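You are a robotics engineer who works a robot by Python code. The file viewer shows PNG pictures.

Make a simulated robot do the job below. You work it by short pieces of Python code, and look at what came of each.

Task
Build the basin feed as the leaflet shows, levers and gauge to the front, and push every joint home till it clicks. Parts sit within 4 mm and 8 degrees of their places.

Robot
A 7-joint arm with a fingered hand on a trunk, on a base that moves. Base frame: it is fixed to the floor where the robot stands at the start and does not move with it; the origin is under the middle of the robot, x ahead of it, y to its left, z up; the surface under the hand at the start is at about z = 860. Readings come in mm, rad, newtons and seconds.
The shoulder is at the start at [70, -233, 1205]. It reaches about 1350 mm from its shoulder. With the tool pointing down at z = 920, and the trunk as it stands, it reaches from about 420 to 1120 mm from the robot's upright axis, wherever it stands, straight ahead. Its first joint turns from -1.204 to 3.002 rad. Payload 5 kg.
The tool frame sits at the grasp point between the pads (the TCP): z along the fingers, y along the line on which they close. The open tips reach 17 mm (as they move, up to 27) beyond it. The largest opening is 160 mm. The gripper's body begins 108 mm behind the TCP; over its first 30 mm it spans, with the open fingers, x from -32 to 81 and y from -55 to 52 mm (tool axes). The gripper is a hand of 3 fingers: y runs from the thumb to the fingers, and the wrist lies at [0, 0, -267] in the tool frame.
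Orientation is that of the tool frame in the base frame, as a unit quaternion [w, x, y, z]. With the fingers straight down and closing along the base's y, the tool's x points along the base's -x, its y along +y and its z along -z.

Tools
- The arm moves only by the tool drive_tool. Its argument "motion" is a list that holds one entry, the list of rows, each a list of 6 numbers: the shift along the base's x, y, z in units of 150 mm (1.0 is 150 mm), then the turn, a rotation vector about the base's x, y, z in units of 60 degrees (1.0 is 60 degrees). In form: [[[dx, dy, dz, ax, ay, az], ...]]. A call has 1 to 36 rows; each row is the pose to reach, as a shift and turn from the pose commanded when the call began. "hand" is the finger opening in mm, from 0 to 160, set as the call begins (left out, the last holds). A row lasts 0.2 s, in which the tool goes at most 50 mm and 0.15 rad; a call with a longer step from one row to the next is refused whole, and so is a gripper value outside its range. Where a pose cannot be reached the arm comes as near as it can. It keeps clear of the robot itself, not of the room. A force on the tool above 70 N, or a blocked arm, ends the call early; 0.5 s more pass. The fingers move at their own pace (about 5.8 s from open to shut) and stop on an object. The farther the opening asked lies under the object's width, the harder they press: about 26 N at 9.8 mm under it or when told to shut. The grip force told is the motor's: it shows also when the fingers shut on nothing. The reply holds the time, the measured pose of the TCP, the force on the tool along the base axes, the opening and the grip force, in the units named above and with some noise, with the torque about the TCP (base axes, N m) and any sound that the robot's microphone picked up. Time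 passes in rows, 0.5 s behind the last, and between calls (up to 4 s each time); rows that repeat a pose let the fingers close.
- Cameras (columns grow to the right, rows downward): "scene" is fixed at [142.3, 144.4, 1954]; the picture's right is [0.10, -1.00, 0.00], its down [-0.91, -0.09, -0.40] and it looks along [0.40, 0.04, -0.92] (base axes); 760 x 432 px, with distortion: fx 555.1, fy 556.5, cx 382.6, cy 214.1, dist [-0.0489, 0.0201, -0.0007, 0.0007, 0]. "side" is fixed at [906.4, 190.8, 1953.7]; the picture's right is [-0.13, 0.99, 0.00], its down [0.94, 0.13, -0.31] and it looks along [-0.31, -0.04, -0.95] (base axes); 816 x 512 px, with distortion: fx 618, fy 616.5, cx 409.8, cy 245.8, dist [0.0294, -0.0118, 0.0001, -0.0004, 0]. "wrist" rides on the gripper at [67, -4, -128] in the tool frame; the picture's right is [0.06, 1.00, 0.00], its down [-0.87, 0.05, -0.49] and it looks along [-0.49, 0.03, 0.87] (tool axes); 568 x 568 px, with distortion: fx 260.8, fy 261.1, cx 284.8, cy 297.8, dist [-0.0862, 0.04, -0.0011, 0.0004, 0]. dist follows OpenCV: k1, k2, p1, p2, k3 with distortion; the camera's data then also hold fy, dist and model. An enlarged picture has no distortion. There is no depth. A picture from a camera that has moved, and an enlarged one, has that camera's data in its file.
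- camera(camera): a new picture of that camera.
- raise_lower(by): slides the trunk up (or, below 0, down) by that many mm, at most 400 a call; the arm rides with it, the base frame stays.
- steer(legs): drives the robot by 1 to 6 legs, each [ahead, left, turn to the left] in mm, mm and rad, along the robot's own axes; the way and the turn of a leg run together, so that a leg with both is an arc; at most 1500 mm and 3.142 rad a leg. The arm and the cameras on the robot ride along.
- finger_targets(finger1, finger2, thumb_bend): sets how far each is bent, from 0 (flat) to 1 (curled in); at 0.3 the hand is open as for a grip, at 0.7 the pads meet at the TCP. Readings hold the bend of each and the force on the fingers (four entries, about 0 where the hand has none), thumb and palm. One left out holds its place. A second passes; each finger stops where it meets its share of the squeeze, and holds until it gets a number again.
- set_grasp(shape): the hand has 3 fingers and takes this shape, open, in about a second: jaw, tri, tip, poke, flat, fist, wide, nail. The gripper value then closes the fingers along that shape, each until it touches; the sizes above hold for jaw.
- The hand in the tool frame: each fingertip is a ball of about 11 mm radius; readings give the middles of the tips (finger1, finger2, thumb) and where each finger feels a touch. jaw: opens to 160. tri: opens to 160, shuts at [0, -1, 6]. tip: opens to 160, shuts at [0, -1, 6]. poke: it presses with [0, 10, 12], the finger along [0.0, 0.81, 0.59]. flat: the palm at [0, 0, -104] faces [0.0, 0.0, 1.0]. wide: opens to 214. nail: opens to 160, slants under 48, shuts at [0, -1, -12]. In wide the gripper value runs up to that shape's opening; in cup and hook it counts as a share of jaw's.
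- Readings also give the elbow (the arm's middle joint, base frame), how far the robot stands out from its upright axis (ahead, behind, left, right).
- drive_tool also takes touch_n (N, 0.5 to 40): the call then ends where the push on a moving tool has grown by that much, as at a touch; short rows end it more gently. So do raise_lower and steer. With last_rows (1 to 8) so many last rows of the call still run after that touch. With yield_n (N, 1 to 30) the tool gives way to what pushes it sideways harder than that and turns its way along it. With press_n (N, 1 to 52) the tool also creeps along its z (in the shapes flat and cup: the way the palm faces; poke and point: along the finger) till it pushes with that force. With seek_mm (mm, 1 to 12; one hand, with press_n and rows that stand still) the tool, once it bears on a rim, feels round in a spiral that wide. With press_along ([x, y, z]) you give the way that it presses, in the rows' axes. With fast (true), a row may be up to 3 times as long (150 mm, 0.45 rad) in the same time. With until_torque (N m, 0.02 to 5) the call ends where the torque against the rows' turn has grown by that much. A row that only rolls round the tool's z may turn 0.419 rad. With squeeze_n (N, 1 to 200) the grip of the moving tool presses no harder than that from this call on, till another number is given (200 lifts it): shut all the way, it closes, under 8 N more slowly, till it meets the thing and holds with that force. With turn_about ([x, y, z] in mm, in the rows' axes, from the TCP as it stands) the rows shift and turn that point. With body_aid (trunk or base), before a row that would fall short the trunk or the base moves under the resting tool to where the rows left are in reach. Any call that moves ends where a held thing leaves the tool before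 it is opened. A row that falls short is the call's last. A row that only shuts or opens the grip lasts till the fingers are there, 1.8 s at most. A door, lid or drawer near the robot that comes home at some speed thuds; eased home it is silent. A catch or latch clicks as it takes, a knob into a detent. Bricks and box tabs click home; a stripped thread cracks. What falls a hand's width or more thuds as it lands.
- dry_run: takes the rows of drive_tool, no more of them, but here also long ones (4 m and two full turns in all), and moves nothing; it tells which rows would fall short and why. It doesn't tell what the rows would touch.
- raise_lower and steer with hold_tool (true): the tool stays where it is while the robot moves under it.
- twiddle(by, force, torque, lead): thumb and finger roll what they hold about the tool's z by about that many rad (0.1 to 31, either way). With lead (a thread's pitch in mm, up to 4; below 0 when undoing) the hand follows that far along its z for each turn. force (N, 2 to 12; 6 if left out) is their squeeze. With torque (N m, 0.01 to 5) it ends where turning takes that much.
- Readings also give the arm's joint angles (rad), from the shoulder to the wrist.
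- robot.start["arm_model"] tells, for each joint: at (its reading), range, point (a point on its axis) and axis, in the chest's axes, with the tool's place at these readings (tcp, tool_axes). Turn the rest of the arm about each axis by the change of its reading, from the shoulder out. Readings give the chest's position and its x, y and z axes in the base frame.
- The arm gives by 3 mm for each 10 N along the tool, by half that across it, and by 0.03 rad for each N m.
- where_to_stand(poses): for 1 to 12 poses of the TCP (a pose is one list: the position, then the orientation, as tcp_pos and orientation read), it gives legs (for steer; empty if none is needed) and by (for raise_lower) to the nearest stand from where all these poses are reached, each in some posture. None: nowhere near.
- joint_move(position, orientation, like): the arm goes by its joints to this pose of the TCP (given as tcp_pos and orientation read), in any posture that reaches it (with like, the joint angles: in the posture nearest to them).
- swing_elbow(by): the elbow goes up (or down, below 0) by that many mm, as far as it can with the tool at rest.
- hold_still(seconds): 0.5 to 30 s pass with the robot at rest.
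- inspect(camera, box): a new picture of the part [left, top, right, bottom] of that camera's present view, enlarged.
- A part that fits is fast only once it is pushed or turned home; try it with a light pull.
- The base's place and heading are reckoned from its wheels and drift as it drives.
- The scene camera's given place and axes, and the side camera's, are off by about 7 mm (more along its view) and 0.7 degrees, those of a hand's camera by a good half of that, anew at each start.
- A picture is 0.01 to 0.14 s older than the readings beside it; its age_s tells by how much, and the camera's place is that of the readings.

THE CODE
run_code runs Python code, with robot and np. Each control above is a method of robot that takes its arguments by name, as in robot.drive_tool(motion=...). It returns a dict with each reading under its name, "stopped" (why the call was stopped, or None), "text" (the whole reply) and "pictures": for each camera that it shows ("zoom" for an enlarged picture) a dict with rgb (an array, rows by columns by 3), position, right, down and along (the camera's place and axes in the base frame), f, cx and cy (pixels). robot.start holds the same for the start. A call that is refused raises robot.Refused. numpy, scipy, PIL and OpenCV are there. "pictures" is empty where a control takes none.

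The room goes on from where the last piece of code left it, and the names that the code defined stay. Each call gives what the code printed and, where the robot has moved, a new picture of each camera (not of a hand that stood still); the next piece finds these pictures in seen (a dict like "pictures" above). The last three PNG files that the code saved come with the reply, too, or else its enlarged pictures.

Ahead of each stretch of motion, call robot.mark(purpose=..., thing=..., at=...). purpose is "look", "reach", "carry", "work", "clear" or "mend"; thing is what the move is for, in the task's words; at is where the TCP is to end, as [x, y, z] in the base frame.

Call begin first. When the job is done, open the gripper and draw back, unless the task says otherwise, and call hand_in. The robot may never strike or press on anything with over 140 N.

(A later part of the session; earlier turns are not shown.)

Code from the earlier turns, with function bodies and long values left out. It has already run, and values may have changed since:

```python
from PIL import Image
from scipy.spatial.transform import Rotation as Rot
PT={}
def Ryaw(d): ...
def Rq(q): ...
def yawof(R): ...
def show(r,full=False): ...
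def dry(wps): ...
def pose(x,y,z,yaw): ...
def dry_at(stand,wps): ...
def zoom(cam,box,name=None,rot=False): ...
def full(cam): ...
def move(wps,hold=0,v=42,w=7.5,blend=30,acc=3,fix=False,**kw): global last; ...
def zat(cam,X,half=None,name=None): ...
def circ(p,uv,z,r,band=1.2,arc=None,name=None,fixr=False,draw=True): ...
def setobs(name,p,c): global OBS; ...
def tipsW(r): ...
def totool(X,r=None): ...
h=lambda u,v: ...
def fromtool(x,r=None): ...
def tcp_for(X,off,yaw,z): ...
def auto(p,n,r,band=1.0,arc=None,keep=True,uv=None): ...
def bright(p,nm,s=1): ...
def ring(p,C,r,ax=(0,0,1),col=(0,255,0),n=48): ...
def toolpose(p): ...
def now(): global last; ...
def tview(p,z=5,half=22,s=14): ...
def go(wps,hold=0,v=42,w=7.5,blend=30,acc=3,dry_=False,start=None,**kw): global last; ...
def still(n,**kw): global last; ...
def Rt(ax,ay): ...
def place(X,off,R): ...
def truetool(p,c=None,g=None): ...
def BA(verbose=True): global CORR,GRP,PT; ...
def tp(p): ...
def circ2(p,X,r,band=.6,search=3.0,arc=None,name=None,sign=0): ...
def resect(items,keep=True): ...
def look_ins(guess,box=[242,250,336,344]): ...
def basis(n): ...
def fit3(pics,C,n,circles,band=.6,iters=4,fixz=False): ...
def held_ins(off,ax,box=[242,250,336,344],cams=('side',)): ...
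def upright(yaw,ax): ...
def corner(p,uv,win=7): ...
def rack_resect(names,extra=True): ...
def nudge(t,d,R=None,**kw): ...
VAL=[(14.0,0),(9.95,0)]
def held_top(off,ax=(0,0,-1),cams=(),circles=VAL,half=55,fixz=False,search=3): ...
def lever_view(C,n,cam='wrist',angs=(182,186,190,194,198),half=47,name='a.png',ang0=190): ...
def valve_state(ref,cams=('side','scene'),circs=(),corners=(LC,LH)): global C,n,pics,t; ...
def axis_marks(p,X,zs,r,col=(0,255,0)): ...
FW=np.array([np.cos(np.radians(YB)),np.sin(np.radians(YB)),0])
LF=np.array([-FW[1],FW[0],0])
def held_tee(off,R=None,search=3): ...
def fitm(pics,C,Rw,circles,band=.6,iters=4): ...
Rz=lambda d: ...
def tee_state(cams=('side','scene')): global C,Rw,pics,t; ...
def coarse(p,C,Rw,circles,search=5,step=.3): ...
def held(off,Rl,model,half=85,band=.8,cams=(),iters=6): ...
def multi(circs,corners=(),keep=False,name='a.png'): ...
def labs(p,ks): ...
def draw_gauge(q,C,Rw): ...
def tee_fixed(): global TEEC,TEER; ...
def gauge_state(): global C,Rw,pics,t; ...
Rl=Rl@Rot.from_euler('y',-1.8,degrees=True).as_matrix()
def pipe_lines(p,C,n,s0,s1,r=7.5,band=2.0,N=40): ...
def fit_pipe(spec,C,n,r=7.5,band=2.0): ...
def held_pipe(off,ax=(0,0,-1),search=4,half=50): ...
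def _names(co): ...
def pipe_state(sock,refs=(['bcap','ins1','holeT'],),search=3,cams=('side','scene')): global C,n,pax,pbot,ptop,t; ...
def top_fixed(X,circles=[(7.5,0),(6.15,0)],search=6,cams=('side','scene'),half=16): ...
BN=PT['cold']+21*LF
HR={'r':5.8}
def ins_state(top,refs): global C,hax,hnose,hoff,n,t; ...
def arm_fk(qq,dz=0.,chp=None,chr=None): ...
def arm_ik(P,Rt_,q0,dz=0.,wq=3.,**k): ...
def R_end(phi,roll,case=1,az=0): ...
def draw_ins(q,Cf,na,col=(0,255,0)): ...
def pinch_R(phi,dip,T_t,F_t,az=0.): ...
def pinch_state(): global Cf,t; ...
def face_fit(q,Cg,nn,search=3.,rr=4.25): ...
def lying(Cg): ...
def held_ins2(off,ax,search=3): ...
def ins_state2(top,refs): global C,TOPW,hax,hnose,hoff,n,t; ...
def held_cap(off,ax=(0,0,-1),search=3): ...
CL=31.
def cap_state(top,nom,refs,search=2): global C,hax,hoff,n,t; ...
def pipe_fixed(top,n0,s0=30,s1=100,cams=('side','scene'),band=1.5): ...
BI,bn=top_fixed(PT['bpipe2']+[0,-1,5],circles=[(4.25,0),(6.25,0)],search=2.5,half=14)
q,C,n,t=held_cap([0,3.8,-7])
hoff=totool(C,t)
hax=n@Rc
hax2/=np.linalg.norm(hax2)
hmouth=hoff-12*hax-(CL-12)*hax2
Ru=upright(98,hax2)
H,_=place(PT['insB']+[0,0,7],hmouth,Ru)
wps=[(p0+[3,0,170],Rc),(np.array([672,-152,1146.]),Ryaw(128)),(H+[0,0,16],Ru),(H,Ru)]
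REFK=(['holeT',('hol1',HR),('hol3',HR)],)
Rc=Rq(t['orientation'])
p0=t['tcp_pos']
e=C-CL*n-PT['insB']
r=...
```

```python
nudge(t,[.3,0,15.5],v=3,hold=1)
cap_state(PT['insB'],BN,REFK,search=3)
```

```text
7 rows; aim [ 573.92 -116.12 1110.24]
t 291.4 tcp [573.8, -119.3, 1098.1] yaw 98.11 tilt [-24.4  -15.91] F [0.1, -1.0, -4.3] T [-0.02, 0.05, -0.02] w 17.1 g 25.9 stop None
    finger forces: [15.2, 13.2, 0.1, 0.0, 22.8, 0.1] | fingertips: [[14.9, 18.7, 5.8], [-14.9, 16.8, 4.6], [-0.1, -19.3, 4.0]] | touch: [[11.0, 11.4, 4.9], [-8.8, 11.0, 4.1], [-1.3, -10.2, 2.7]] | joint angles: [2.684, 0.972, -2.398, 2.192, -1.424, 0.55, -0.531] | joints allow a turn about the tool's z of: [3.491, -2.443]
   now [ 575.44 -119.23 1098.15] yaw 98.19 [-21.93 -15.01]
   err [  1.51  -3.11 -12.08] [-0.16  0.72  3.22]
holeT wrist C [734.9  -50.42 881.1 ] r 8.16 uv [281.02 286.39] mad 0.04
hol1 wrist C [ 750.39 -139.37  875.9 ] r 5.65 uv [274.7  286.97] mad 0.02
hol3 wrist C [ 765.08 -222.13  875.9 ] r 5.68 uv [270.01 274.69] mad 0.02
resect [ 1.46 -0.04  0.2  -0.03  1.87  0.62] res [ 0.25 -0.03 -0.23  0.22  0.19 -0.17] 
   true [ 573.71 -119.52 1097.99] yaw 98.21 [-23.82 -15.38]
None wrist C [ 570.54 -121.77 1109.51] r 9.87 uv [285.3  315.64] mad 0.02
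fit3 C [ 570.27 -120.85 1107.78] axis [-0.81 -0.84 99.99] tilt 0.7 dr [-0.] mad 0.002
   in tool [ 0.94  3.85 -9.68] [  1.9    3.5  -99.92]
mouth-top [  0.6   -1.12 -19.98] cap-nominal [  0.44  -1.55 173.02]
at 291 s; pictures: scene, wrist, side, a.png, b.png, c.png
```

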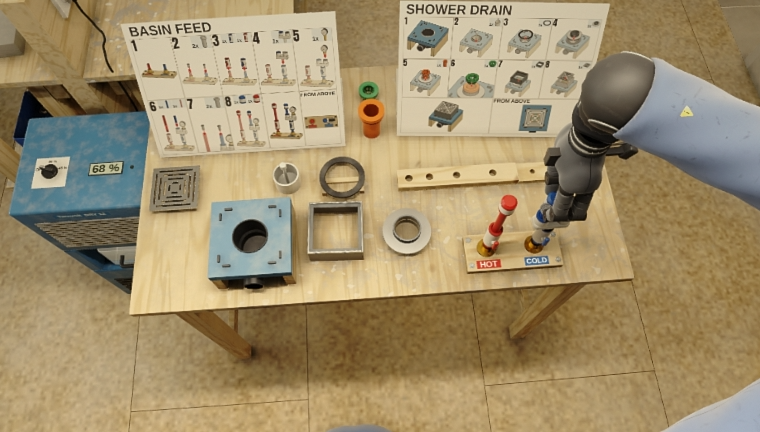

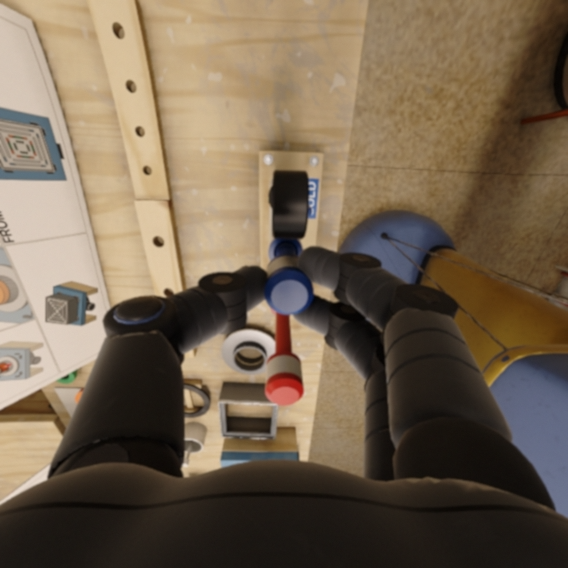

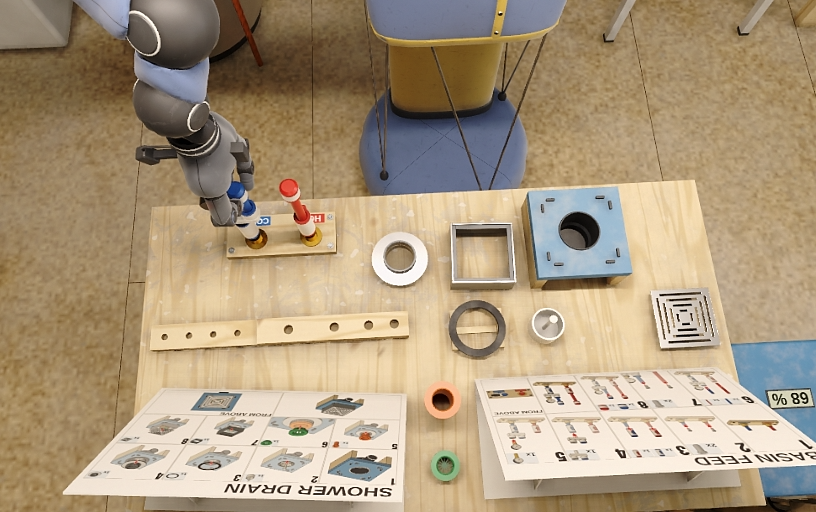

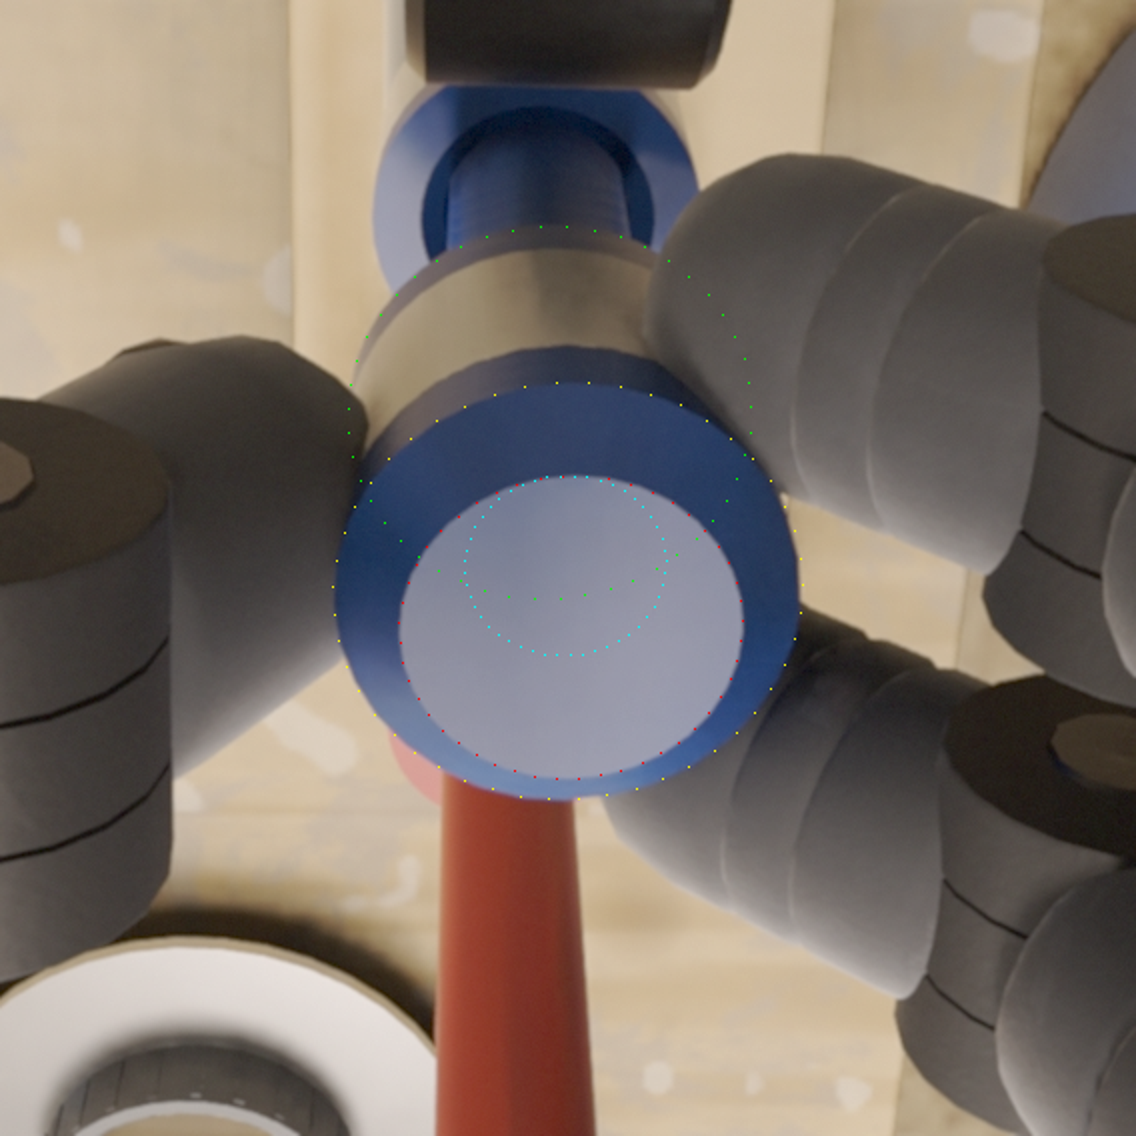

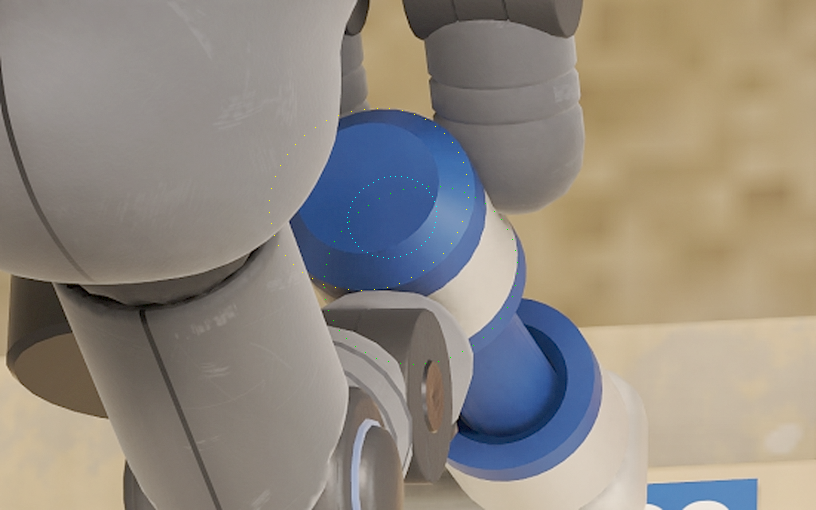

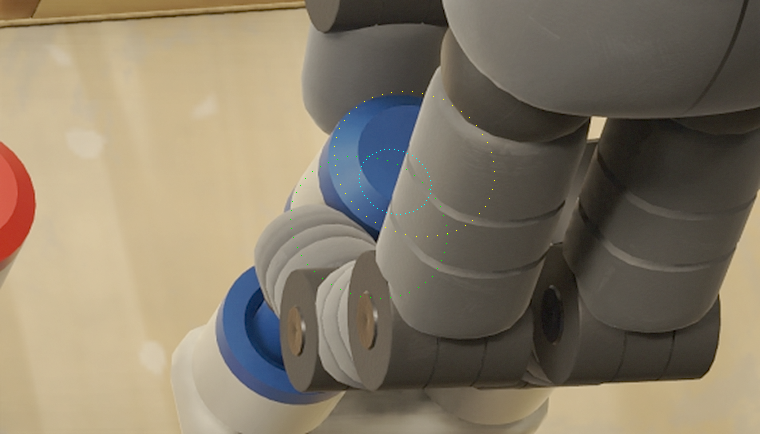

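```python
SB=np.r_[BN[:2],1033.6];GN=np.r_[(PT['cold']-21*LF)[:2],1066.6]
qs=[zat('side',SB,18),zat('scene',SB,16),zat('wrist',SB,47)]
Cs,ns=fit3(qs,SB+[0,-.5,0],[0,0,1.],VAL,fixz=True,band=1.5);print('blue socket',Cs-SB)
RG=Rq([0.010163,0.765929,-0.642779,-0.009241])@Rl
print(RG)
ps=[zat('wrist',GN,50),zat('side',GN,22)]
for q,nm in zip(ps,'ab'): draw_gauge(q,GN,RG);bright(q,nm+'.png',2 if nm=='a' else 1)
bright(qs[0],'c.png',1)
```

```text
fit3 C [ 570.03 -119.68 1033.28] axis [ 0.56 -4.   99.92] tilt 2.3 dr [-0.08 -0.12  0.04  0.03  0.07  0.15] mad 0.075
blue socket [ 0.2  -0.38 -0.32]
[[ 0.98 -0.18 -0.01]
 [ 0.18  0.98 -0.  ]
 [ 0.01  0.    1.  ]]
at 291 s; pictures: a.png, b.png, c.png
```

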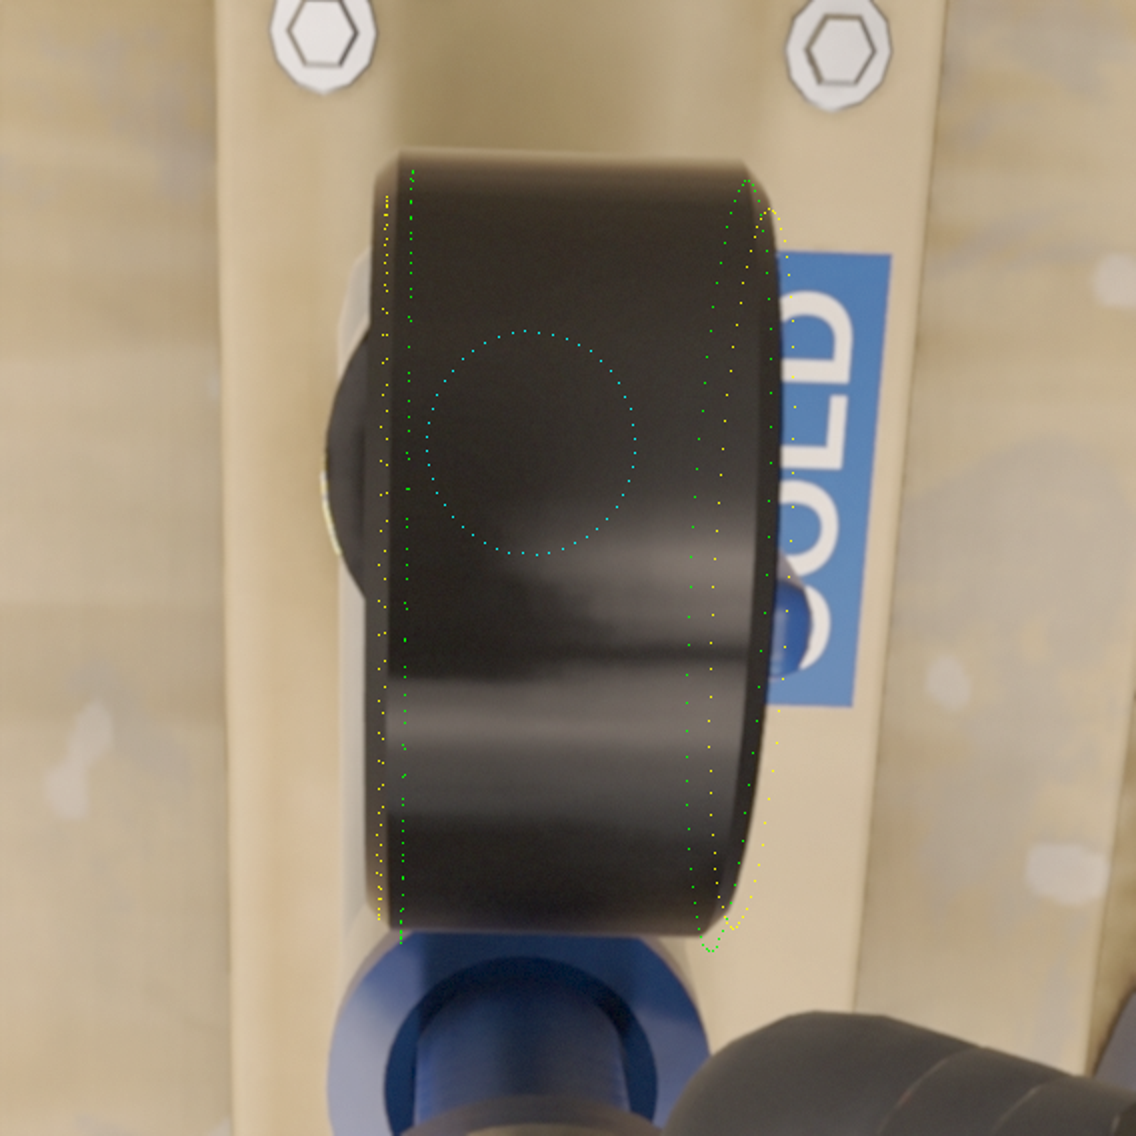

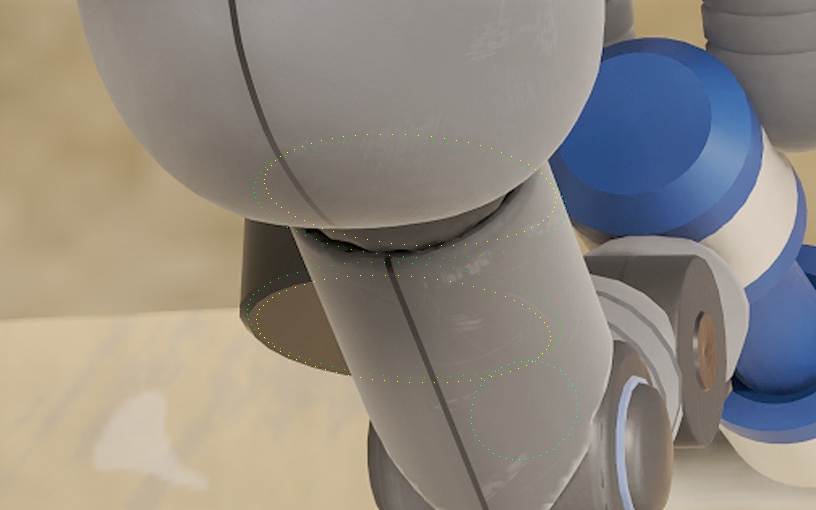

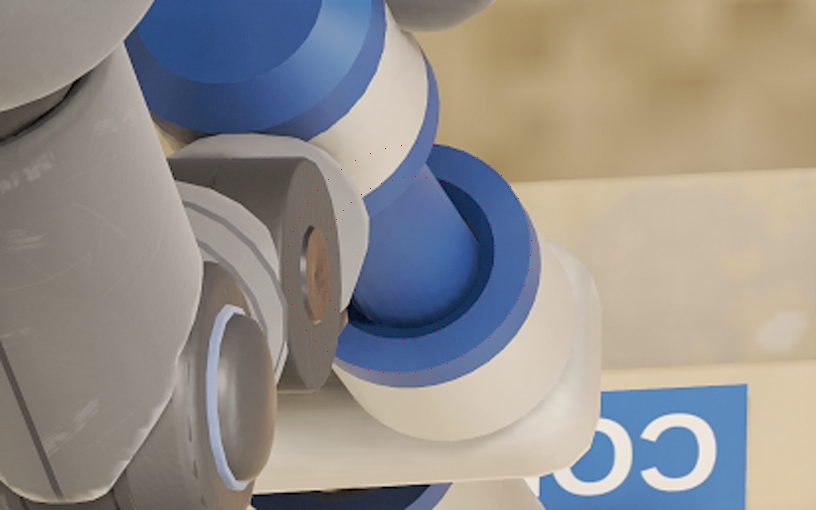

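```python
END=np.array([600,-300,1175.])
robot.mark(purpose='clear',thing='blue cap',at=END.tolist())
still(1,hand=40)
t=now()
wps=[(t['tcp_pos']+[0,0,62],Rq(t['orientation'])),(END,Ryaw(98))]
go(wps,v=28,blend=25,dry_=True,start=t)
qs=[zat('wrist',BN+[0,0,165],90)]
Cq,_,_=circ2(qs[0],BN+[0,-1,172.2],10,.6,3);print(Cq-BN);bright(qs[0],'a.png',1)
```

```text
t 293.0 tcp [573.4, -119.4, 1098.2] yaw 98.11 tilt [-21.58 -15.71] F [0.2, -0.5, 0.3] T [0.0, 0.02, 0.01] w 42.1 g 0.2 stop None
    mean force: [-0.25, 0.07, -0.87] | finger forces: [0.0, 0.0, 0.0, 0.0, 0.0, 0.0] | fingertips: [[15.1, 31.2, 6.2], [-15.1, 31.3, 6.2], [0.0, -32.5, 4.5]] | joint angles: [2.684, 0.974, -2.398, 2.192, -1.424, 0.548, -0.531] | joints allow a turn about the tool's z of: [3.491, -2.443]
   now [ 573.5  -118.02 1098.4 ] yaw 98.08 [-19.29 -13.56]
   now [ 573.5  -118.02 1098.4 ] yaw 98.08 [-19.29 -13.56]
12 would fall short: row 6, 7, 8, 9, 10, 11, 12 (row 6: joint 3, 5 at its end (1 is at the shoulder); short by 18.0 mm and 0.0 rad; another posture of the arm reaches the last pose; with body_aid the robot looks for a place from which the rows are in reach)
fingertips at the last pose, as now bent (base frame): [[571.0, -320.0, 1170.0], [567.0, -291.0, 1170.0], [632.0, -297.0, 1172.0]]
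None wrist C [ 570.62 -118.77 1106.96] r 10.10 uv [280.62 304.13] mad 0.02
[  0.78   0.53 172.2 ]
at 293 s; pictures: scene, wrist, side, a.png
```

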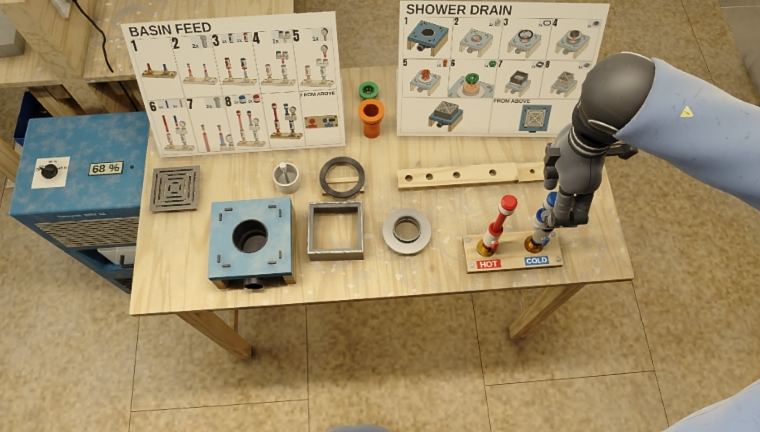

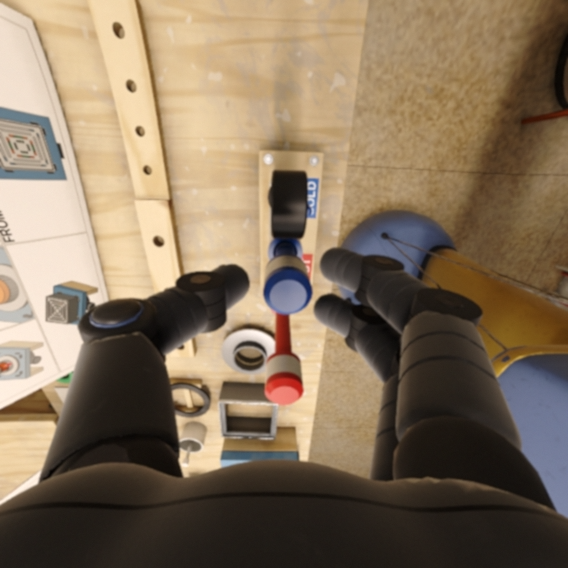

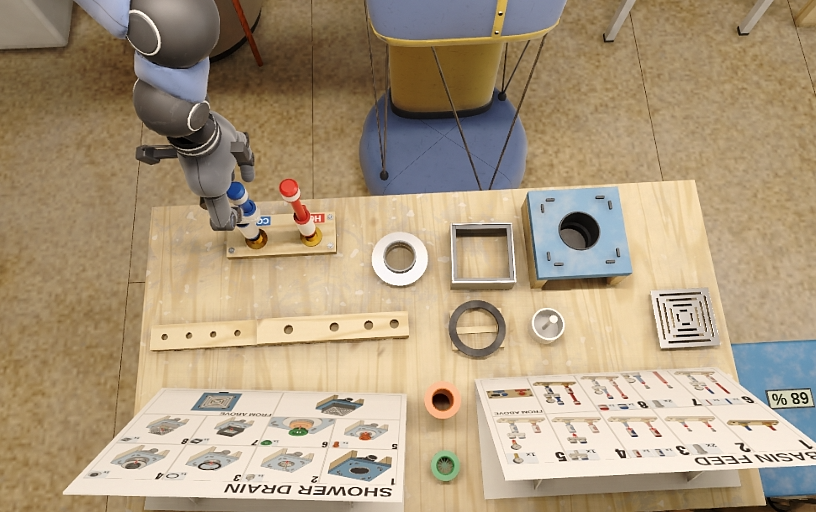

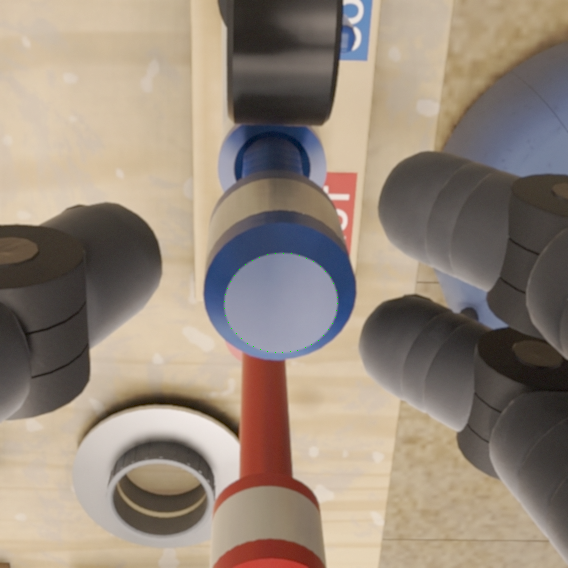

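```python
END=np.array([655,-250,1175.]);Rend=(Rot.from_rotvec(FW*np.radians(22))*Rot.from_matrix(Ryaw(98))).as_matrix()
wps=[(t['tcp_pos']+[0,0,58],Rq(t['orientation'])),(END,Rend)]
import io,contextlib
buf=io.StringIO()
with contextlib.redirect_stdout(buf): go(wps,v=28,blend=22,dry_=True,start=t)
print(buf.getvalue())
if 'every row is in reach' in buf.getvalue():
    robot.mark(purpose='clear',thing='blue cap',at=END.tolist())
    go(wps,v=28,blend=22,start=t,hand=70)
    RC,rn=top_fixed(PT['hot']+[0,0,172.2],circles=[(10,0),(14,-4)],search=4,half=18);print('RED CAP',RC-PT['hot'])
    BC,bn=top_fixed(BN+[0,0,172.2],circles=[(10,0),(14,-4)],search=4,half=18);print('BLUE CAP',BC-BN)
    for nm_,X_ in (('red valve',PT['hot']+[0,0,48.7]),('tee blue socket',SB)):
        qs=[zat('side',X_,18),zat('scene',X_,16)]
        Cv,nv=fit3(qs,X_,[0,0,1.],VAL,fixz=True,band=1.3);print(nm_,Cv-X_)
    Xm=(PT['hot']+PT['cold'])/2+[0,-8,65]
    ps=[zat('scene',Xm,48),zat('side',Xm,52)]
    for q,nm in zip(ps,'ab'):
        draw_gauge(q,GN,RG)
        for k_ in ('hot','cold'):
            for a_ in (-8,0,8): ring(q,PT[k_]-23.2*(Rz(a_)@FW)+[0,0,34],.25,col=(0,255,0) if a_==0 else (255,255,0),n=8)
        bright(q,nm+'.png',2)
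    zoom('scene',[230,82,350,150],'c.png')
```

```text
10 would fall short: row 7, 8, 9, 10 (row 7: joint 3, 5 at its end (1 is at the shoulder); short by 24.0 mm and 0.052 rad; another posture of the arm reaches the last pose; with body_aid the robot looks for a place from which the rows are in reach)
fingertips at the last pose, as now bent (base frame): [[626.0, -267.0, 1165.0], [622.0, -239.0, 1176.0], [686.0, -245.0, 1172.0]]
at 293 s; pictures: scene, wrist, side
```

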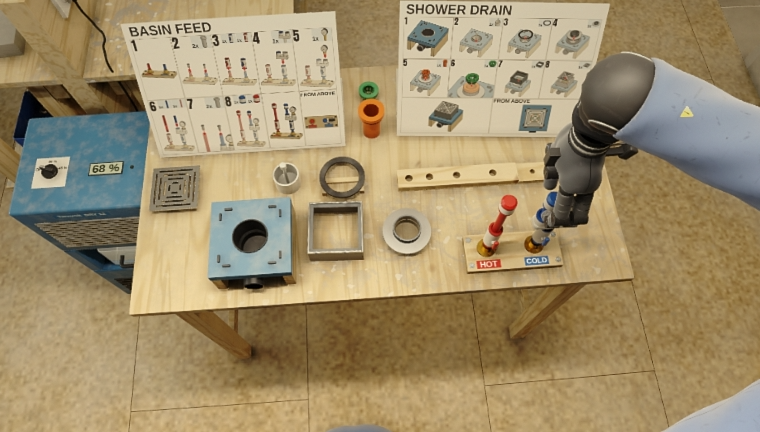

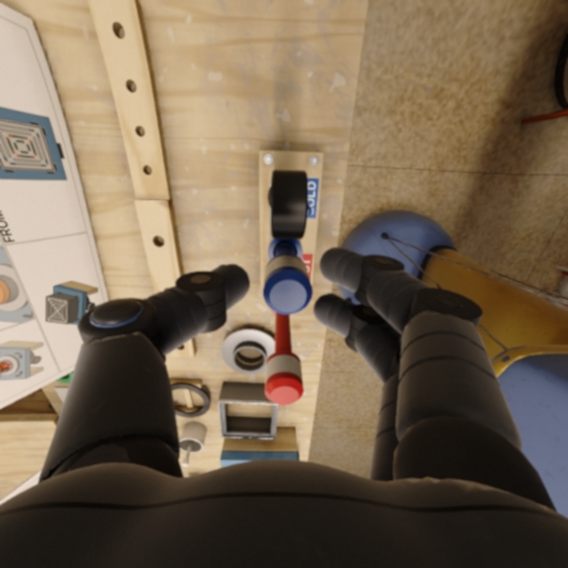

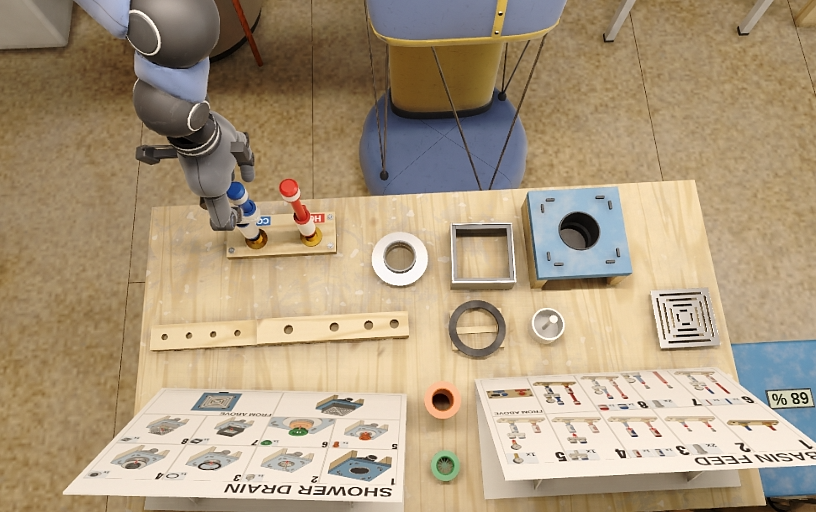

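```python
ok=False
for END,lean in (([715,-190,1165.],15),([715,-175,1150.],15),([710,-165,1140.],10)):
    END=np.array(END);Rend=(Rot.from_rotvec(FW*np.radians(lean))*Rot.from_matrix(Ryaw(98))).as_matrix()
    wps=[(t['tcp_pos']+[0,0,58],Rq(t['orientation'])),(END,Rend)]
    buf=io.StringIO()
    with contextlib.redirect_stdout(buf): go(wps,v=24,blend=20,dry_=True,start=t)
    print(END,buf.getvalue()[:60])
    if 'every row is in reach' in buf.getvalue(): ok=True;break
if ok:
    robot.mark(purpose='clear',thing='blue cap',at=END.tolist())
    go(wps,v=24,blend=20,start=t,hand=55)
    RC,rn=top_fixed(PT['hot']+[0,0,172.2],circles=[(10,0),(14,-4)],search=4,half=18);print('RED CAP',RC-PT['hot'])
    BC,bn=top_fixed(BN+[0,0,172.2],circles=[(10,0),(14,-4)],search=4,half=18);print('BLUE CAP',BC-BN)
    for nm_,X_ in (('red valve',PT['hot']+[0,0,48.7]),('tee blue socket',SB)):
        qs=[zat('side',X_,18),zat('scene',X_,16)]
        Cv,nv=fit3(qs,X_,[0,0,1.],VAL,fixz=True,band=1.3);print(nm_,Cv-X_)
    Xm=(PT['hot']+PT['cold'])/2+[0,-8,65]
    ps=[zat('scene',Xm,48),zat('side',Xm,52)]
    for q,nm in zip(ps,'ab'):
        draw_gauge(q,GN,RG)
        for k_ in ('hot','cold'):
            for a_ in (-8,0,8): ring(q,PT[k_]-23.2*(Rz(a_)@FW)+[0,0,34],.25,col=(0,255,0) if a_==0 else (255,255,0),n=8)
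        bright(q,nm+'.png',2)
    zoom('scene',[230,82,350,150],'c.png')
```

```text
[ 715. -190. 1165.] 12 every row is in reach
fingertips at the last pose, as now
12 rows; aim [ 715. -190. 1165.]
t 295.8 tcp [714.2, -191.2, 1166.2] yaw 97.77 tilt [-48.07 252.55] F [-0.1, 0.4, 0.6] T [-0.04, 0.02, 0.03] w 56.2 g 0.0 stop None
    finger forces: [0.0, 0.0, 0.0, 0.1, 0.0, 0.1] | fingertips: [[14.8, 37.6, 5.9], [-14.9, 37.9, 5.8], [0.4, -39.5, 4.1]] | joint angles: [2.66, 0.965, -2.494, 1.698, -1.421, 0.757, -0.977] | joints allow a turn about the tool's z of: [3.84, -1.92]
   now [ 714.2  -190.88 1166.85] yaw 97.82 [-48.32 253.43]
   err [-0.8  -0.88  1.85] [-1.59  3.93 -2.52]
None side C [ 555.93  -41.17 1106.98] r 9.98 uv [413.77 255.21] mad 0.03
None scene C [ 555.84  -40.91 1106.98] r 10.05 uv [377.87 216.74] mad 0.03
tri [ 555.9   -41.06 1106.9 ] [array([ 0.01, -0.12,  0.03]), array([-0.01,  0.12, -0.03])]
fit3 C [ 555.87  -41.08 1106.82] axis [-1.68  2.39 99.96] tilt 1.7 dr [ 0.02  0.03 -0.05 -0.01] mad 0.048
RED CAP [ -0.16   0.3  172.05]
None side C [ 570.34 -119.92 1106.96] r 9.96 uv [397.65 253.66] mad 0.02
None scene C [ 570.3  -119.74 1106.96] r 10.00 uv [384.74 212.02] mad 0.02
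tri [ 570.34 -119.84 1106.93] [array([ 0.  , -0.08,  0.03]), array([-0.  ,  0.08, -0.03])]
fit3 C [ 570.31 -119.86 1106.91] axis [-1.15 -0.88 99.99] tilt 0.8 dr [ 0.01  0.01 -0.05 -0.03] mad 0.041
BLUE CAP [  0.48  -0.56 172.15]
fit3 C [556.09 -41.47 983.41] axis [ -0.79  -0.23 100.  ] tilt 0.5 dr [0.03 0.01 0.   0.02] mad 0.025
red valve [ 0.06 -0.09 -0.06]
fit3 C [ 570.26 -119.49 1033.48] axis [ -0.34  -0.86 100.  ] tilt 0.5 dr [ 0.02 -0.04 -0.    0.03] mad 0.034
tee blue socket [ 0.42 -0.19 -0.12]
at 296 s; pictures: scene, wrist, side, a.png, b.png, c.png
```

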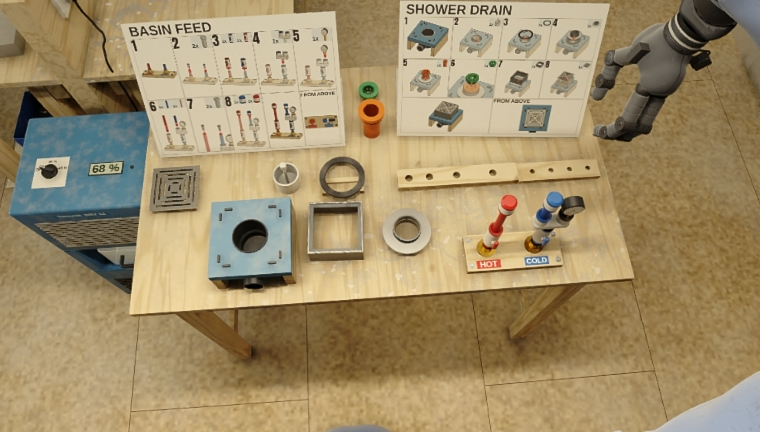

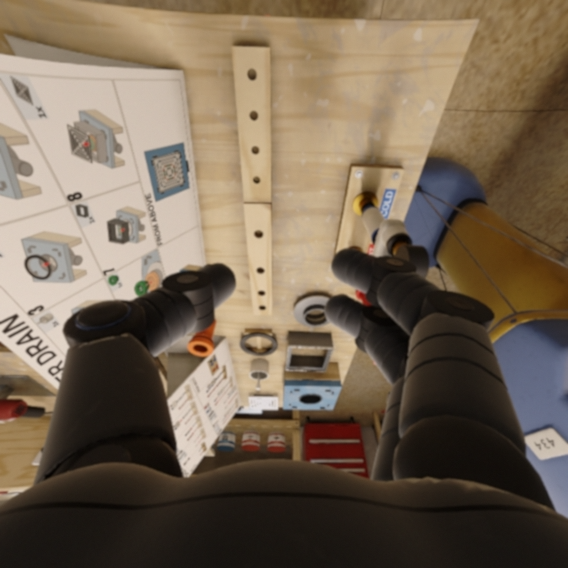

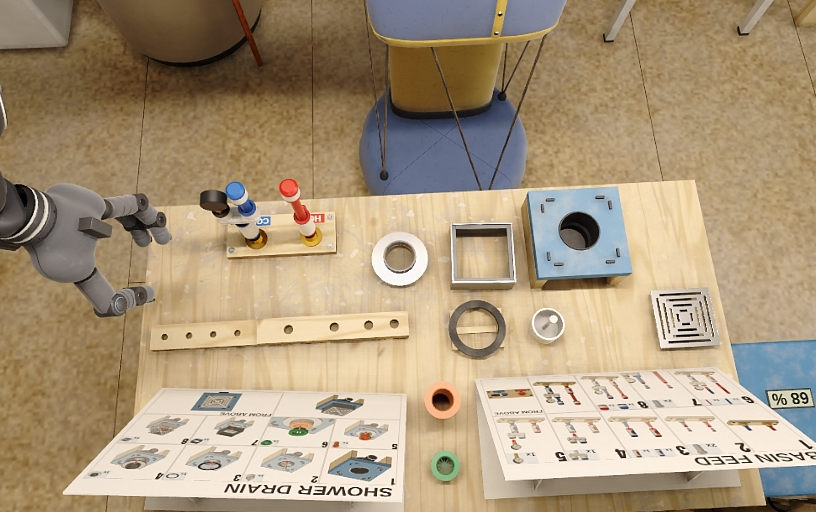

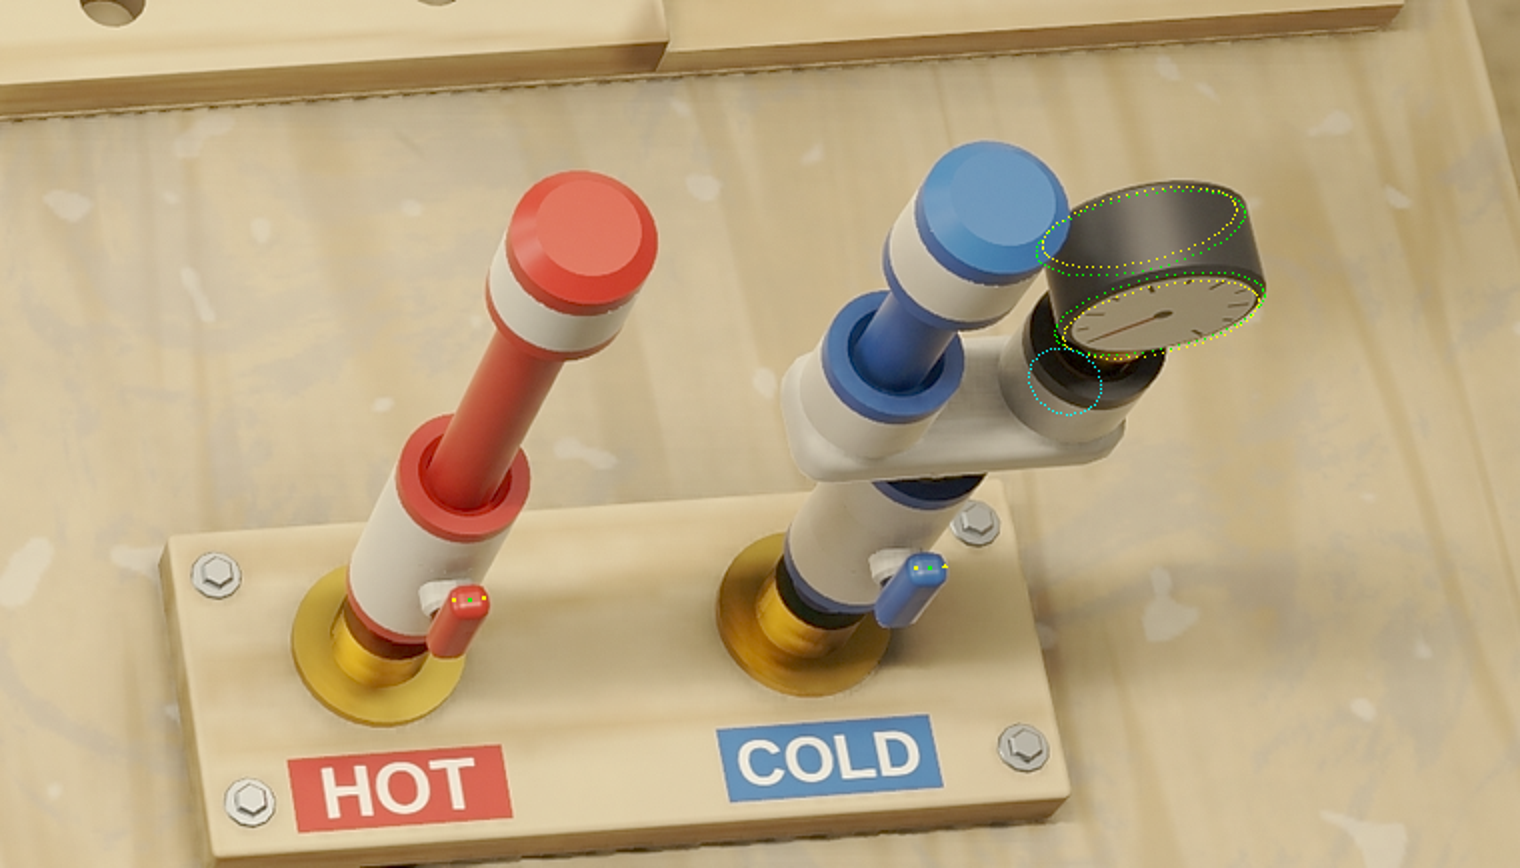

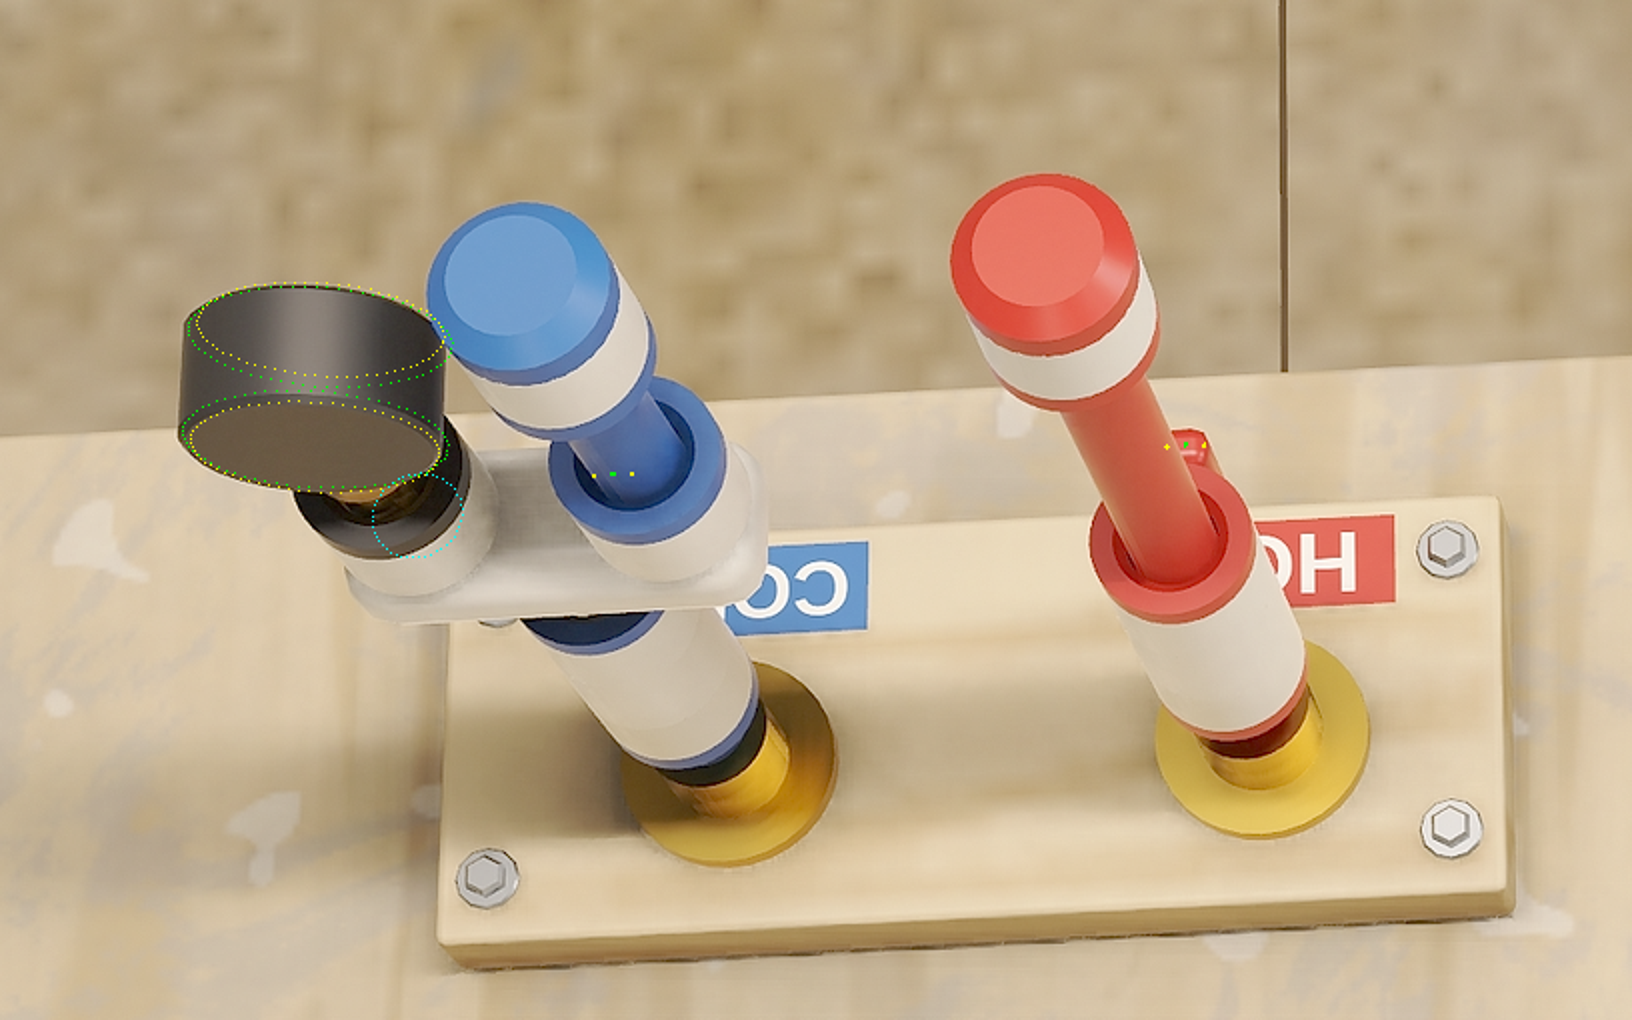

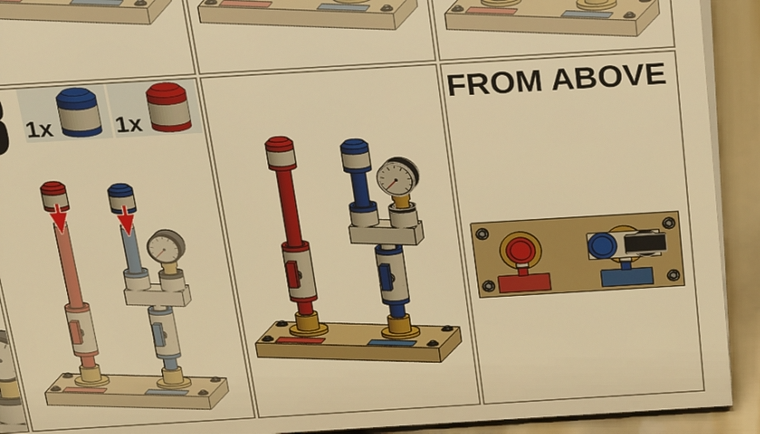

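```python
a_=robot.start['pictures']['side']['rgb'];b_=full('side')['rgb']
c_=robot.start['pictures']['scene']['rgb'];d_=full('scene')['rgb']
Image.fromarray(np.vstack([a_,b_])).save('a.png');Image.fromarray(np.vstack([c_,d_])).save('b.png')
```

```text
at 296 s; pictures: a.png, b.png
```

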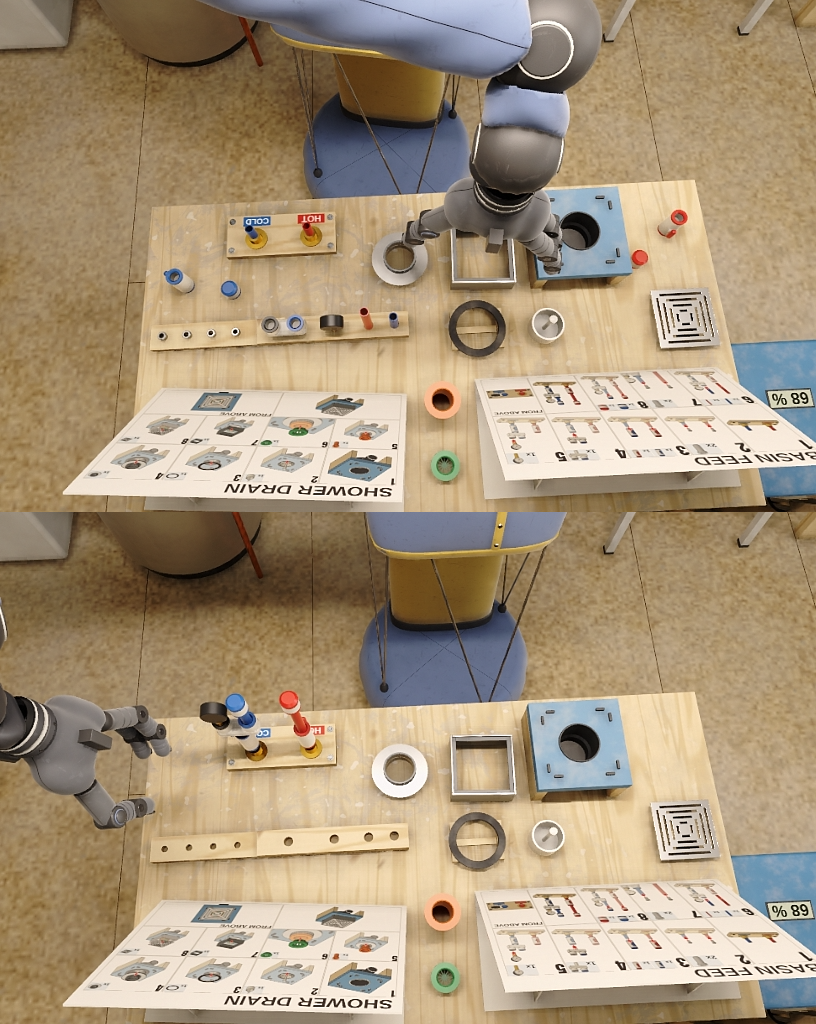

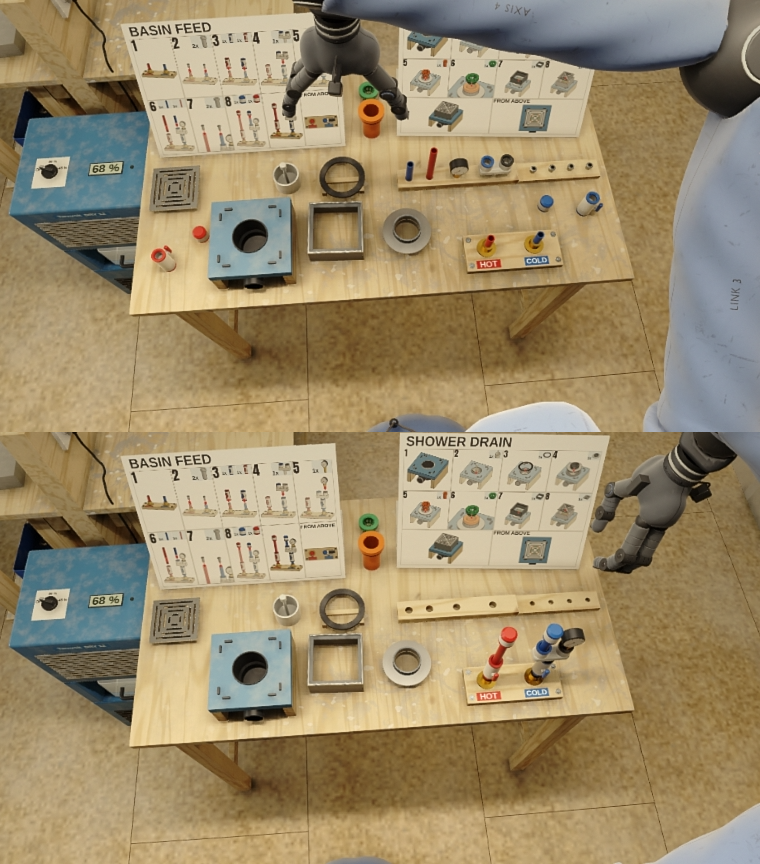

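Request:
hand_in()

```text
Handed in.
```

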